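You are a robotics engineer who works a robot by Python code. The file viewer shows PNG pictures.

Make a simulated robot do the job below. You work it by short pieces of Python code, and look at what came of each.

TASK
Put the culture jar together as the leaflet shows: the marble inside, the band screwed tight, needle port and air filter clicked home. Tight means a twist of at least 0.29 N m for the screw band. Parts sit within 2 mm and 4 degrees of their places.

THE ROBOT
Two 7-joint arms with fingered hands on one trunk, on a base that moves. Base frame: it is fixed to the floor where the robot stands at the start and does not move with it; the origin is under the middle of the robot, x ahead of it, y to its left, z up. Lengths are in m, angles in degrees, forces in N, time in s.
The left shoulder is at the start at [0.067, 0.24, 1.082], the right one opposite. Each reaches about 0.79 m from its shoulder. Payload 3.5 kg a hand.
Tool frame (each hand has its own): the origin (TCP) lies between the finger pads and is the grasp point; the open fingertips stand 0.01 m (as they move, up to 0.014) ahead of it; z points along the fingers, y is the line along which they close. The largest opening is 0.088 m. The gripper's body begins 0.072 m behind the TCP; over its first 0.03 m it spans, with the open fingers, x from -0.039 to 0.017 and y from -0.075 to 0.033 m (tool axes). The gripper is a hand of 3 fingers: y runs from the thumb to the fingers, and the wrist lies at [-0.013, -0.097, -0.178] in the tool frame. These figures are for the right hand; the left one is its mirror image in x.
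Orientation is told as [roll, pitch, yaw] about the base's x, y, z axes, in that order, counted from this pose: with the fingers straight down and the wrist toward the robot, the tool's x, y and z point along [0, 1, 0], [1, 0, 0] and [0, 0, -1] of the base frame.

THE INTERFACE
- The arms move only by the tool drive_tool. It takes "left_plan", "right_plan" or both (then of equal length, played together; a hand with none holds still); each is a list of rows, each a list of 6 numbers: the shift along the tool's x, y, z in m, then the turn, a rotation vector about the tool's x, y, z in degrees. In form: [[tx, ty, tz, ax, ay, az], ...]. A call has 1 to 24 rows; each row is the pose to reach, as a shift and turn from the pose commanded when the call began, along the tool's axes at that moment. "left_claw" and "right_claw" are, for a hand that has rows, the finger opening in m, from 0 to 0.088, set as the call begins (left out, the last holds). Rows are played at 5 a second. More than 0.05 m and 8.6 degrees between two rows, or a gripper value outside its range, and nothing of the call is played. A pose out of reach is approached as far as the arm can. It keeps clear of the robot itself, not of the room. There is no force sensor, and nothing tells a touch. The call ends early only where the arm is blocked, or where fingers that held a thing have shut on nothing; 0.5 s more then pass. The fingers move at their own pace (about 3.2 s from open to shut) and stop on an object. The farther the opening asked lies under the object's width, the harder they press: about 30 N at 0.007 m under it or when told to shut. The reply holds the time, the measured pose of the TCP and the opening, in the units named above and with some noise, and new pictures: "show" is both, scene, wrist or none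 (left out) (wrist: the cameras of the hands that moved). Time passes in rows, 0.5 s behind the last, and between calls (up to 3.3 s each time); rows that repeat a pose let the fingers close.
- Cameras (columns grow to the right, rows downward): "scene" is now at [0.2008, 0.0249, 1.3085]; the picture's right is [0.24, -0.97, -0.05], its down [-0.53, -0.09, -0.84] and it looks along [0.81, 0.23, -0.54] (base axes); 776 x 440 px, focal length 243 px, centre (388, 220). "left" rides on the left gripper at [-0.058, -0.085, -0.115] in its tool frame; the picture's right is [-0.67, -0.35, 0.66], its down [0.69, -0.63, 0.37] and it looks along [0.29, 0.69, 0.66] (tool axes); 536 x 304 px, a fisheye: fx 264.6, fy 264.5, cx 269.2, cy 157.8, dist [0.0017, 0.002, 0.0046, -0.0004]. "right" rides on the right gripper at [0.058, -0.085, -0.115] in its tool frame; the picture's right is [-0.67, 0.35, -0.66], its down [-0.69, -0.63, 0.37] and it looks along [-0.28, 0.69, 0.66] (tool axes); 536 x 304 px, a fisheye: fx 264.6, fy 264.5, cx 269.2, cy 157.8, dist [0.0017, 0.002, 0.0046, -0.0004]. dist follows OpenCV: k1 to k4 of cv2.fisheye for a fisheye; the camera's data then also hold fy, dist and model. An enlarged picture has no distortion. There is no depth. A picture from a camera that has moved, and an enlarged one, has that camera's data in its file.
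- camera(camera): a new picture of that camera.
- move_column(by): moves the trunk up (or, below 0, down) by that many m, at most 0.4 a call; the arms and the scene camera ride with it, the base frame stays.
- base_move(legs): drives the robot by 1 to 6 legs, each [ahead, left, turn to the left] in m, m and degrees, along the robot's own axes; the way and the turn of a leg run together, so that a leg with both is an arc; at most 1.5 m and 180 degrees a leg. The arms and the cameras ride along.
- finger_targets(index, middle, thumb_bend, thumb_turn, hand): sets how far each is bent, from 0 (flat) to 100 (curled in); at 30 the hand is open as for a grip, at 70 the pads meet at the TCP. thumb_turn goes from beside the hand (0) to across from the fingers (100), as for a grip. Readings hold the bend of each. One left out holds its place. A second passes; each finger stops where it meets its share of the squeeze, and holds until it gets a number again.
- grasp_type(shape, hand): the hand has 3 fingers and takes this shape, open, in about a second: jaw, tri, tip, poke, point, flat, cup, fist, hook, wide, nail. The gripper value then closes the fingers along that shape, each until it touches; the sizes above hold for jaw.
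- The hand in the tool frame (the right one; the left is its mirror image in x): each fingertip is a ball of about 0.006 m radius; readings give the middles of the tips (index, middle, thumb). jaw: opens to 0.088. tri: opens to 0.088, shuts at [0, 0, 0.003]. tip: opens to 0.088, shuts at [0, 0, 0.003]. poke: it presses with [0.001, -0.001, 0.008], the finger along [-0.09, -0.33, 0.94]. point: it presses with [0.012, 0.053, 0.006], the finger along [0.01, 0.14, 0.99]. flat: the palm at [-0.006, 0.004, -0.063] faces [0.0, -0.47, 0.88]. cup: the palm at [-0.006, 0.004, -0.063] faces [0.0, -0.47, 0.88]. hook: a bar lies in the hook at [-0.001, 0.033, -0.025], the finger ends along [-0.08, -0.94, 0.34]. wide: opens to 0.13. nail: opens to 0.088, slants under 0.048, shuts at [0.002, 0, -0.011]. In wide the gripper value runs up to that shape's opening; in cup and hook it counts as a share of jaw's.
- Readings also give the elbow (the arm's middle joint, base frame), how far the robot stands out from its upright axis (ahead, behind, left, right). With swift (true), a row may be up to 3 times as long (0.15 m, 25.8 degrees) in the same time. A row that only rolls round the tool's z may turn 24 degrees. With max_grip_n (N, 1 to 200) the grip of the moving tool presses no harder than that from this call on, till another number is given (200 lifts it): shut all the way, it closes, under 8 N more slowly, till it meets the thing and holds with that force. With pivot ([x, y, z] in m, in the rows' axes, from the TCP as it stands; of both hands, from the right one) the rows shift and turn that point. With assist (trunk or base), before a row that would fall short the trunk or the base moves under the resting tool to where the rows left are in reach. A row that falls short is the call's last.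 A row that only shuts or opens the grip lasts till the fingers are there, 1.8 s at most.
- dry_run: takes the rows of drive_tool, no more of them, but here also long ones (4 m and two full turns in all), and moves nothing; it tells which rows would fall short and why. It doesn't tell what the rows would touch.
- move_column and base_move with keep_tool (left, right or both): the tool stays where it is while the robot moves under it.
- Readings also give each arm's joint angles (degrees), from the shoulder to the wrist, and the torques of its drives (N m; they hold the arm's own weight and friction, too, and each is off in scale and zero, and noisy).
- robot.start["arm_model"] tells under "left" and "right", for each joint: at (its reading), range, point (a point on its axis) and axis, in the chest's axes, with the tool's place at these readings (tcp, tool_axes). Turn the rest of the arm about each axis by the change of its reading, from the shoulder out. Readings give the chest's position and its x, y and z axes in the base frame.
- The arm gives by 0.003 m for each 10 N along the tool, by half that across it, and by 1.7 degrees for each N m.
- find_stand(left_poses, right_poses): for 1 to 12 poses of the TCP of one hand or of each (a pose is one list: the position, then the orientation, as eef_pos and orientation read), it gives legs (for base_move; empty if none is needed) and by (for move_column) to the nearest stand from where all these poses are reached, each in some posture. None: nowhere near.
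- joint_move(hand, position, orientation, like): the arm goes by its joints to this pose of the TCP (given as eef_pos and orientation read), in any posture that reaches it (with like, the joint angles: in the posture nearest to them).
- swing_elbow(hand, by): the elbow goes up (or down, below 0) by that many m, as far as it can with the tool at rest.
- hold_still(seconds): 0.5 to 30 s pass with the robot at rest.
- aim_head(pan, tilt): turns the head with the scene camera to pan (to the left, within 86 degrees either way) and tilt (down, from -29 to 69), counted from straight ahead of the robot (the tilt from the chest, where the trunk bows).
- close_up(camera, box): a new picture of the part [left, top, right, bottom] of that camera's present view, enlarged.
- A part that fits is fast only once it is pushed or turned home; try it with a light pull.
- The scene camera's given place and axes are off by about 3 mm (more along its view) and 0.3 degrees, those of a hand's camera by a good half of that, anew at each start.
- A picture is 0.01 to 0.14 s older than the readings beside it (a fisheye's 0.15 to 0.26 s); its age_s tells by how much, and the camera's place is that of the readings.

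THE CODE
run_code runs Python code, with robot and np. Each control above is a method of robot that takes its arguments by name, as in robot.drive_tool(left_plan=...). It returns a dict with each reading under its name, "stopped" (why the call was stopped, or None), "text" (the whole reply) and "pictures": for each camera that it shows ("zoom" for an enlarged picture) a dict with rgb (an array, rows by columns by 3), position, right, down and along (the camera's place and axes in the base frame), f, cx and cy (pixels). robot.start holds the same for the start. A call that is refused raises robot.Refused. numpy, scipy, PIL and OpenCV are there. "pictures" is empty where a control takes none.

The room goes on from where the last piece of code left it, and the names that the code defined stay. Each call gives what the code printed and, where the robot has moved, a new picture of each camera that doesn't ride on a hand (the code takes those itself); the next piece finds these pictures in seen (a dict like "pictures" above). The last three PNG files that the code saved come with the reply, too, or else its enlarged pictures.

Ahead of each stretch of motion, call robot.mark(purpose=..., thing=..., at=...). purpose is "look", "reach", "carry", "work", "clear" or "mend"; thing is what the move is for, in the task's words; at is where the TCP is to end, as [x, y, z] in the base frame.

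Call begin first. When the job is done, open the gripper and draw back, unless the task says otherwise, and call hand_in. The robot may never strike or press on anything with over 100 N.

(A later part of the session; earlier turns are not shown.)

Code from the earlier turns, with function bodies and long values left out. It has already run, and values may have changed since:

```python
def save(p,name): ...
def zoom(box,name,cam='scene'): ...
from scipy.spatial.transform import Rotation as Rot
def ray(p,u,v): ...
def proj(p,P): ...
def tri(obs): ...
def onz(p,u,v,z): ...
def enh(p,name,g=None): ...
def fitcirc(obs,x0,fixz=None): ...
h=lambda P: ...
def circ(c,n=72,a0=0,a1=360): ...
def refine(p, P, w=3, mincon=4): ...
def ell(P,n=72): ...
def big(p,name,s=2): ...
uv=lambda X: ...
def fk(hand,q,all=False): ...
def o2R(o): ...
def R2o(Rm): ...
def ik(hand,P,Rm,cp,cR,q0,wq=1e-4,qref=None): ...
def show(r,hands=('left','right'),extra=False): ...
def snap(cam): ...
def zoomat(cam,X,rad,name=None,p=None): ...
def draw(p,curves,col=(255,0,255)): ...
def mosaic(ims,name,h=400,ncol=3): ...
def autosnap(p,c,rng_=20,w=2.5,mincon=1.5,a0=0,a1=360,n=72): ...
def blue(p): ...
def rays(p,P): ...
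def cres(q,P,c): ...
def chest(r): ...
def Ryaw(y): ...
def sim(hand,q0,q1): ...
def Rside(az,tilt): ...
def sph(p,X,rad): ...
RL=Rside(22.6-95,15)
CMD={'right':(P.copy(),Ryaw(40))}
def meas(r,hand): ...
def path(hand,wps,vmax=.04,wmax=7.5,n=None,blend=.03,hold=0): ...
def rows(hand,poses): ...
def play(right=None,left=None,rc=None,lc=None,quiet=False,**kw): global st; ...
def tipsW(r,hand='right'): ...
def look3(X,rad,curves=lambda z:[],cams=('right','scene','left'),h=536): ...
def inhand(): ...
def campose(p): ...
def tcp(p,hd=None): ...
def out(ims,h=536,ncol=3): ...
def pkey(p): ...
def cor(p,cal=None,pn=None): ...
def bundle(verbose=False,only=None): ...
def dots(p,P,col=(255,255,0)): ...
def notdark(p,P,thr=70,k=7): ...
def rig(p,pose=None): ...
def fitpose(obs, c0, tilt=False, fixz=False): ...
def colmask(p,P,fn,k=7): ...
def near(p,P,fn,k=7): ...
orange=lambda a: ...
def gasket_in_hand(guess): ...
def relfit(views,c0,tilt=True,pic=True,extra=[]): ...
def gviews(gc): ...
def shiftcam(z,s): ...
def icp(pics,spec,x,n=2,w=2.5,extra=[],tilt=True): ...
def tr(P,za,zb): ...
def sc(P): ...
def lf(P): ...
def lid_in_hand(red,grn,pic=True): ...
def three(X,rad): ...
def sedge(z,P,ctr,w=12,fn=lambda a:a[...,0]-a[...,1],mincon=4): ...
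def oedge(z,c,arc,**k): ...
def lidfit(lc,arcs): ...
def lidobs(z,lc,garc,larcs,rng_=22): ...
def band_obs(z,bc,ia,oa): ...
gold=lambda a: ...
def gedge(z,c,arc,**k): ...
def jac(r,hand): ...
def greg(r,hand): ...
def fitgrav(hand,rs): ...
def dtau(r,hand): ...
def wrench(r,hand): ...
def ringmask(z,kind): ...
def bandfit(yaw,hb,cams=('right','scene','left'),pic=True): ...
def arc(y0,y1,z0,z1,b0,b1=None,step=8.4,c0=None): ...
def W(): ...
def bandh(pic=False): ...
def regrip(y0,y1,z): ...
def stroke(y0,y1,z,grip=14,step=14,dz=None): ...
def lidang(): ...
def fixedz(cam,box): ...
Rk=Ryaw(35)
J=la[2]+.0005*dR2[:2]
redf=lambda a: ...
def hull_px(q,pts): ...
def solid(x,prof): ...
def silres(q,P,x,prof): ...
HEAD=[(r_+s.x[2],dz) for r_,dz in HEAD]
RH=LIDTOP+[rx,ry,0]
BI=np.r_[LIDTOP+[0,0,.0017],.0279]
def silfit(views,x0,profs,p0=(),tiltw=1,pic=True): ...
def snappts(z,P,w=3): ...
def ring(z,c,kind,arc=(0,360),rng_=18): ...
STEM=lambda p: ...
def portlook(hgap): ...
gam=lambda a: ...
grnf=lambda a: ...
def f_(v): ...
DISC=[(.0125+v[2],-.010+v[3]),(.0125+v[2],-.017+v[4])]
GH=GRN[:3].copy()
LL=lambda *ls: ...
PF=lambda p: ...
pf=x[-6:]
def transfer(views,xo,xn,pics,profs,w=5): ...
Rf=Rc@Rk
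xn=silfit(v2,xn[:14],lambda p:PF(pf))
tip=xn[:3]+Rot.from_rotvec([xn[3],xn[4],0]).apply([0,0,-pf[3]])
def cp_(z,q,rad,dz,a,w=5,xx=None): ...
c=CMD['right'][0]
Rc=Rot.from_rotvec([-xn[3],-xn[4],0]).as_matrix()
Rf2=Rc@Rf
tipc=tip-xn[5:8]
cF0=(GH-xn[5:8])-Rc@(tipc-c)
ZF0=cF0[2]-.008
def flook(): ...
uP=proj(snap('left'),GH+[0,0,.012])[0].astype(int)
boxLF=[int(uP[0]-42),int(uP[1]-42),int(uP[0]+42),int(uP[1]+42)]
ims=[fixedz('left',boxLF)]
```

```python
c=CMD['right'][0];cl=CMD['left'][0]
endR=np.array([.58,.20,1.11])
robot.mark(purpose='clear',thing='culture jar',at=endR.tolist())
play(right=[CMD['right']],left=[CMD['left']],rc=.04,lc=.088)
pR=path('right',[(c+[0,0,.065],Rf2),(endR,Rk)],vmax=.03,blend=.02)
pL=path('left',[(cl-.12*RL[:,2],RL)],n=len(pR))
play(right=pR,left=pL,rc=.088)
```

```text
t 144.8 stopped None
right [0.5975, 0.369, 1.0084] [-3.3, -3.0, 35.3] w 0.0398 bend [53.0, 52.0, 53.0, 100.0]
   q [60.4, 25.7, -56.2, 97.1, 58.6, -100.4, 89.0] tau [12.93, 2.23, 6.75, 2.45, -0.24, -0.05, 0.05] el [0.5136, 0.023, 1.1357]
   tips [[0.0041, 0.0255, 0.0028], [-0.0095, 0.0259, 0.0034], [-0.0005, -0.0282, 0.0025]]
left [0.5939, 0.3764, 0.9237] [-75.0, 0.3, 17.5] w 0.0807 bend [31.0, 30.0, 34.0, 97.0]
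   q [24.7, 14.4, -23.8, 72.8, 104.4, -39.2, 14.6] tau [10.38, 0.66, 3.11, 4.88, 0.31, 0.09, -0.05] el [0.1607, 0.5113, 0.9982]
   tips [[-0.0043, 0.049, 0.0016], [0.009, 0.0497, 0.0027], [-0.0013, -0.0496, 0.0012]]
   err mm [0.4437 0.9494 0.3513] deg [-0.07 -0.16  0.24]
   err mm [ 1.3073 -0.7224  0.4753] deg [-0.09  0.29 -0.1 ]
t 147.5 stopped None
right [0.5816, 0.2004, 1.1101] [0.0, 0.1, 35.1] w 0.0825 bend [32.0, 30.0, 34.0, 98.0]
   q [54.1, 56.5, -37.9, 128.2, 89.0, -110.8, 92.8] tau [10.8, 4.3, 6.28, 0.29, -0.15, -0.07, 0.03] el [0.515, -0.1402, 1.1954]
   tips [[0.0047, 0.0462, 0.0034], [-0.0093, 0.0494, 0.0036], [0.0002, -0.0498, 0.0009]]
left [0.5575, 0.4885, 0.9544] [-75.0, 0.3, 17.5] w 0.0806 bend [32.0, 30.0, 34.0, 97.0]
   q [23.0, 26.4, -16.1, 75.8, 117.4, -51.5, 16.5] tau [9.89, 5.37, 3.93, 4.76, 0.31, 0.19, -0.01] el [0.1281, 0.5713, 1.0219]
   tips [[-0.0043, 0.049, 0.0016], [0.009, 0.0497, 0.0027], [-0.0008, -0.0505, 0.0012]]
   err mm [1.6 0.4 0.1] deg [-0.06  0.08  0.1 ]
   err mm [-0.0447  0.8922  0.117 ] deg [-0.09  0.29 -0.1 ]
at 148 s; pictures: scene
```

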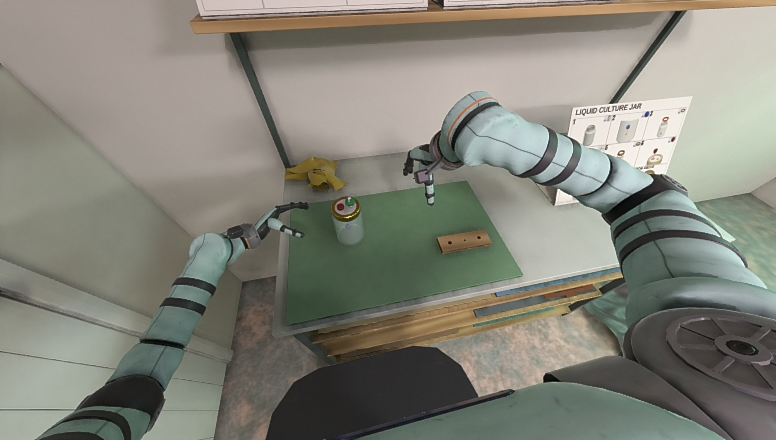

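```python
vs={};vp={}
for cam in('scene','left'):
    z=zoomat(cam,[*J,.995],.045);q=cor(z,pn={});BB=np.r_[J,BI[2]-.018,.0373]
    ref=[(autosnap(z,BI,12,a0=150,a1=300),BI),(gedge(z,BB,(125,280) if cam=='scene' else (65,205),w=14),BB)]
    Hh=hull_px(q,solid(np.r_[RH+[0,0,.009],0,0],HEAD));vp[cam]=(z,ref,[(sedge(z,Hh,Hh.mean(0),w=12,fn=redf),0)])
xp=silfit(vp,RH+[0,0,.009],lambda p:[HEAD]);print('port off mm',(xp[:3]-RH-[0,0,.009])*1000)
for i,(cam,(z,ref,_)) in enumerate(vp.items()):
    q=shiftcam(z,xp[5+3*i:8+3*i]);X=np.r_[GH+[0,0,.028],0,0];Hh=hull_px(q,solid(X,DISC));H2=hull_px(q,solid(X,PF(pf)[1]));P2=refine(z,H2,4,2)
    P2=P2[np.linalg.norm(P2-proj(q,X[:3])[0],axis=1)<np.linalg.norm(P2-proj(q,X[:3]-[0,0,.014])[0],axis=1)]
    vs[cam]=(z,ref,[(sedge(z,Hh,Hh.mean(0),w=6,fn=grnf),0),(P2,1)])
xf=silfit(vs,GH+[0,0,.028],lambda p:PF(pf)[:2]);print('filter off mm',(xf[:3]-GH-[0,0,.028])*1000)
out([zoomat('scene',[*J,.94],.085)['rgb'],zoomat('left',[*J,.95],.085)['rgb']],h=800)
```

```text
obj [0.5873 0.3881 0.9982] tilt [-1.22 -0.03] med 0.063 {'scene': array([-2.2, -0.8,  2. ]), 'left': array([-0.3,  0.7, -0. ])} par []
port off mm [-0.1861  0.5448 -0.0086]
obj [0.6    0.365  1.0174] tilt [0.23 1.37] med 0.083 {'scene': array([-2.2, -0.8,  2. ]), 'left': array([-0.5,  1. ,  0.1])} par []
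filter off mm [0.2586 0.2656 0.1732]
at 152 s; pictures: o067.png, o068.png, o069.png
```

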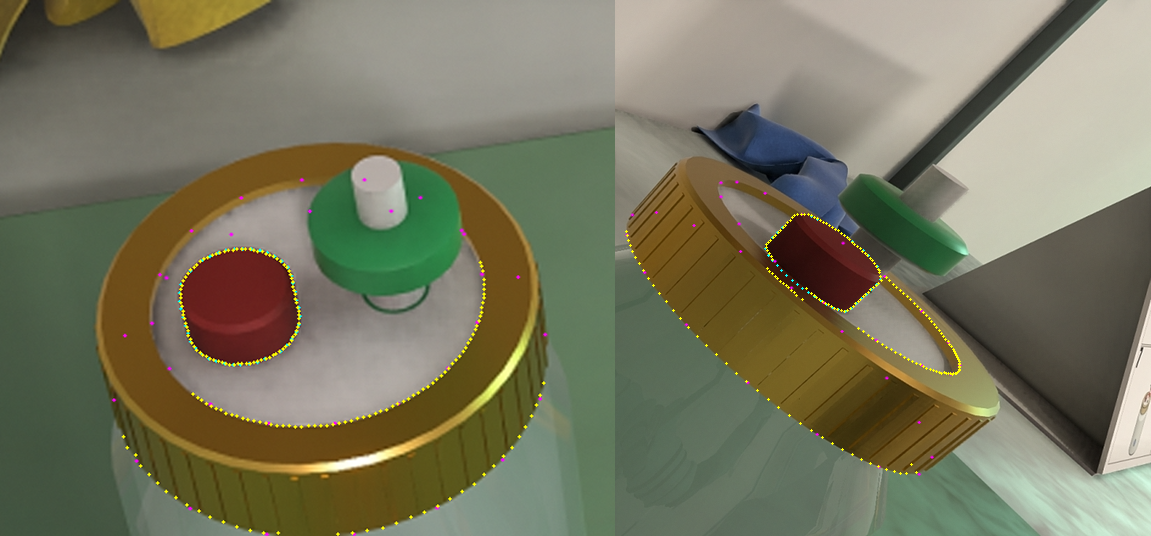

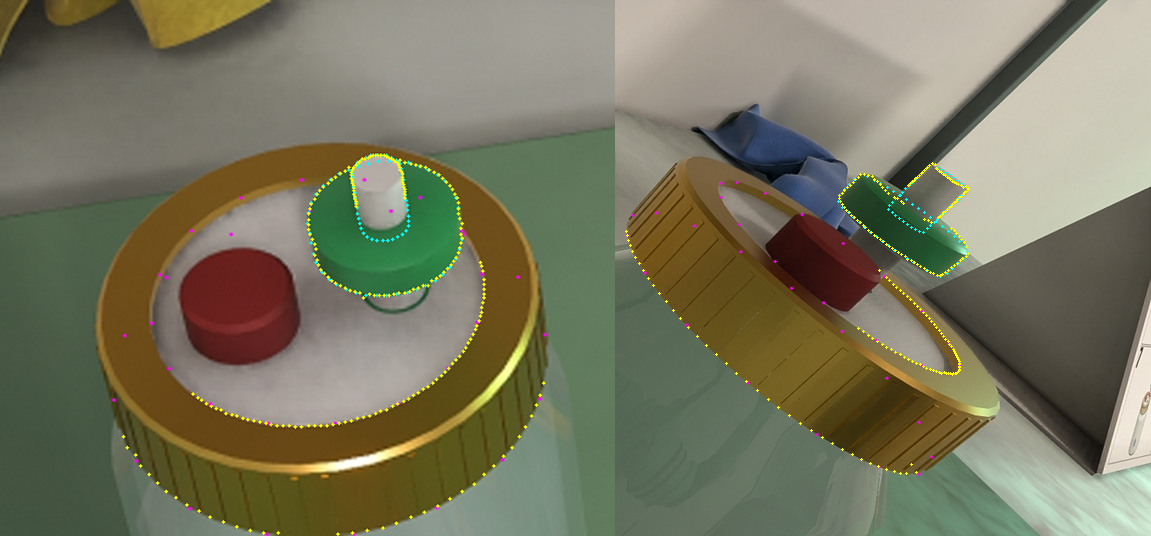

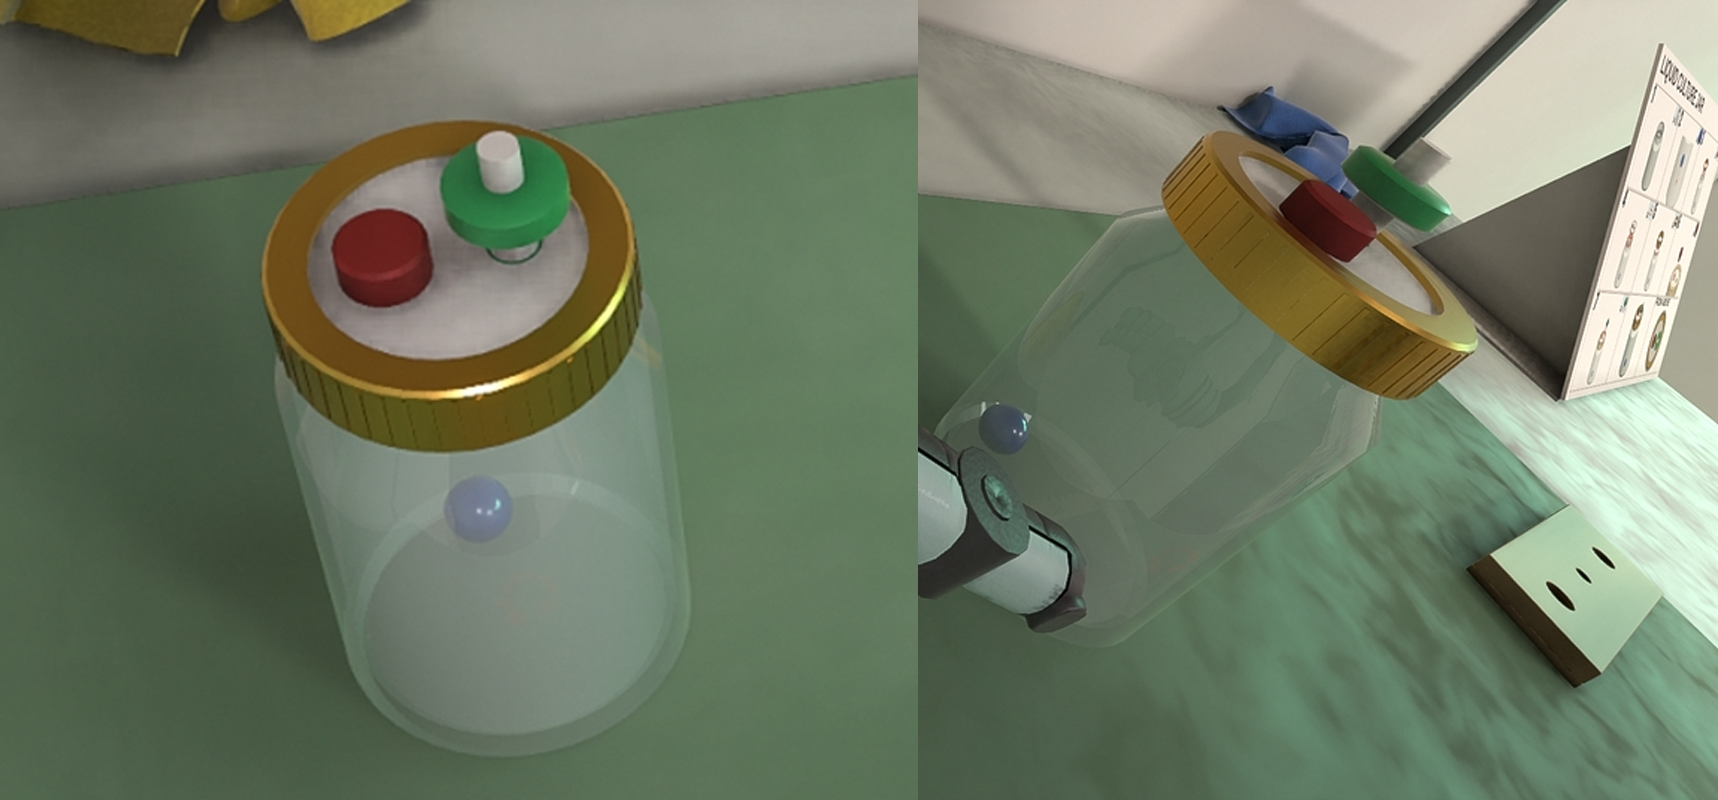

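Request:
hand_in()

```text
Handed in.
```

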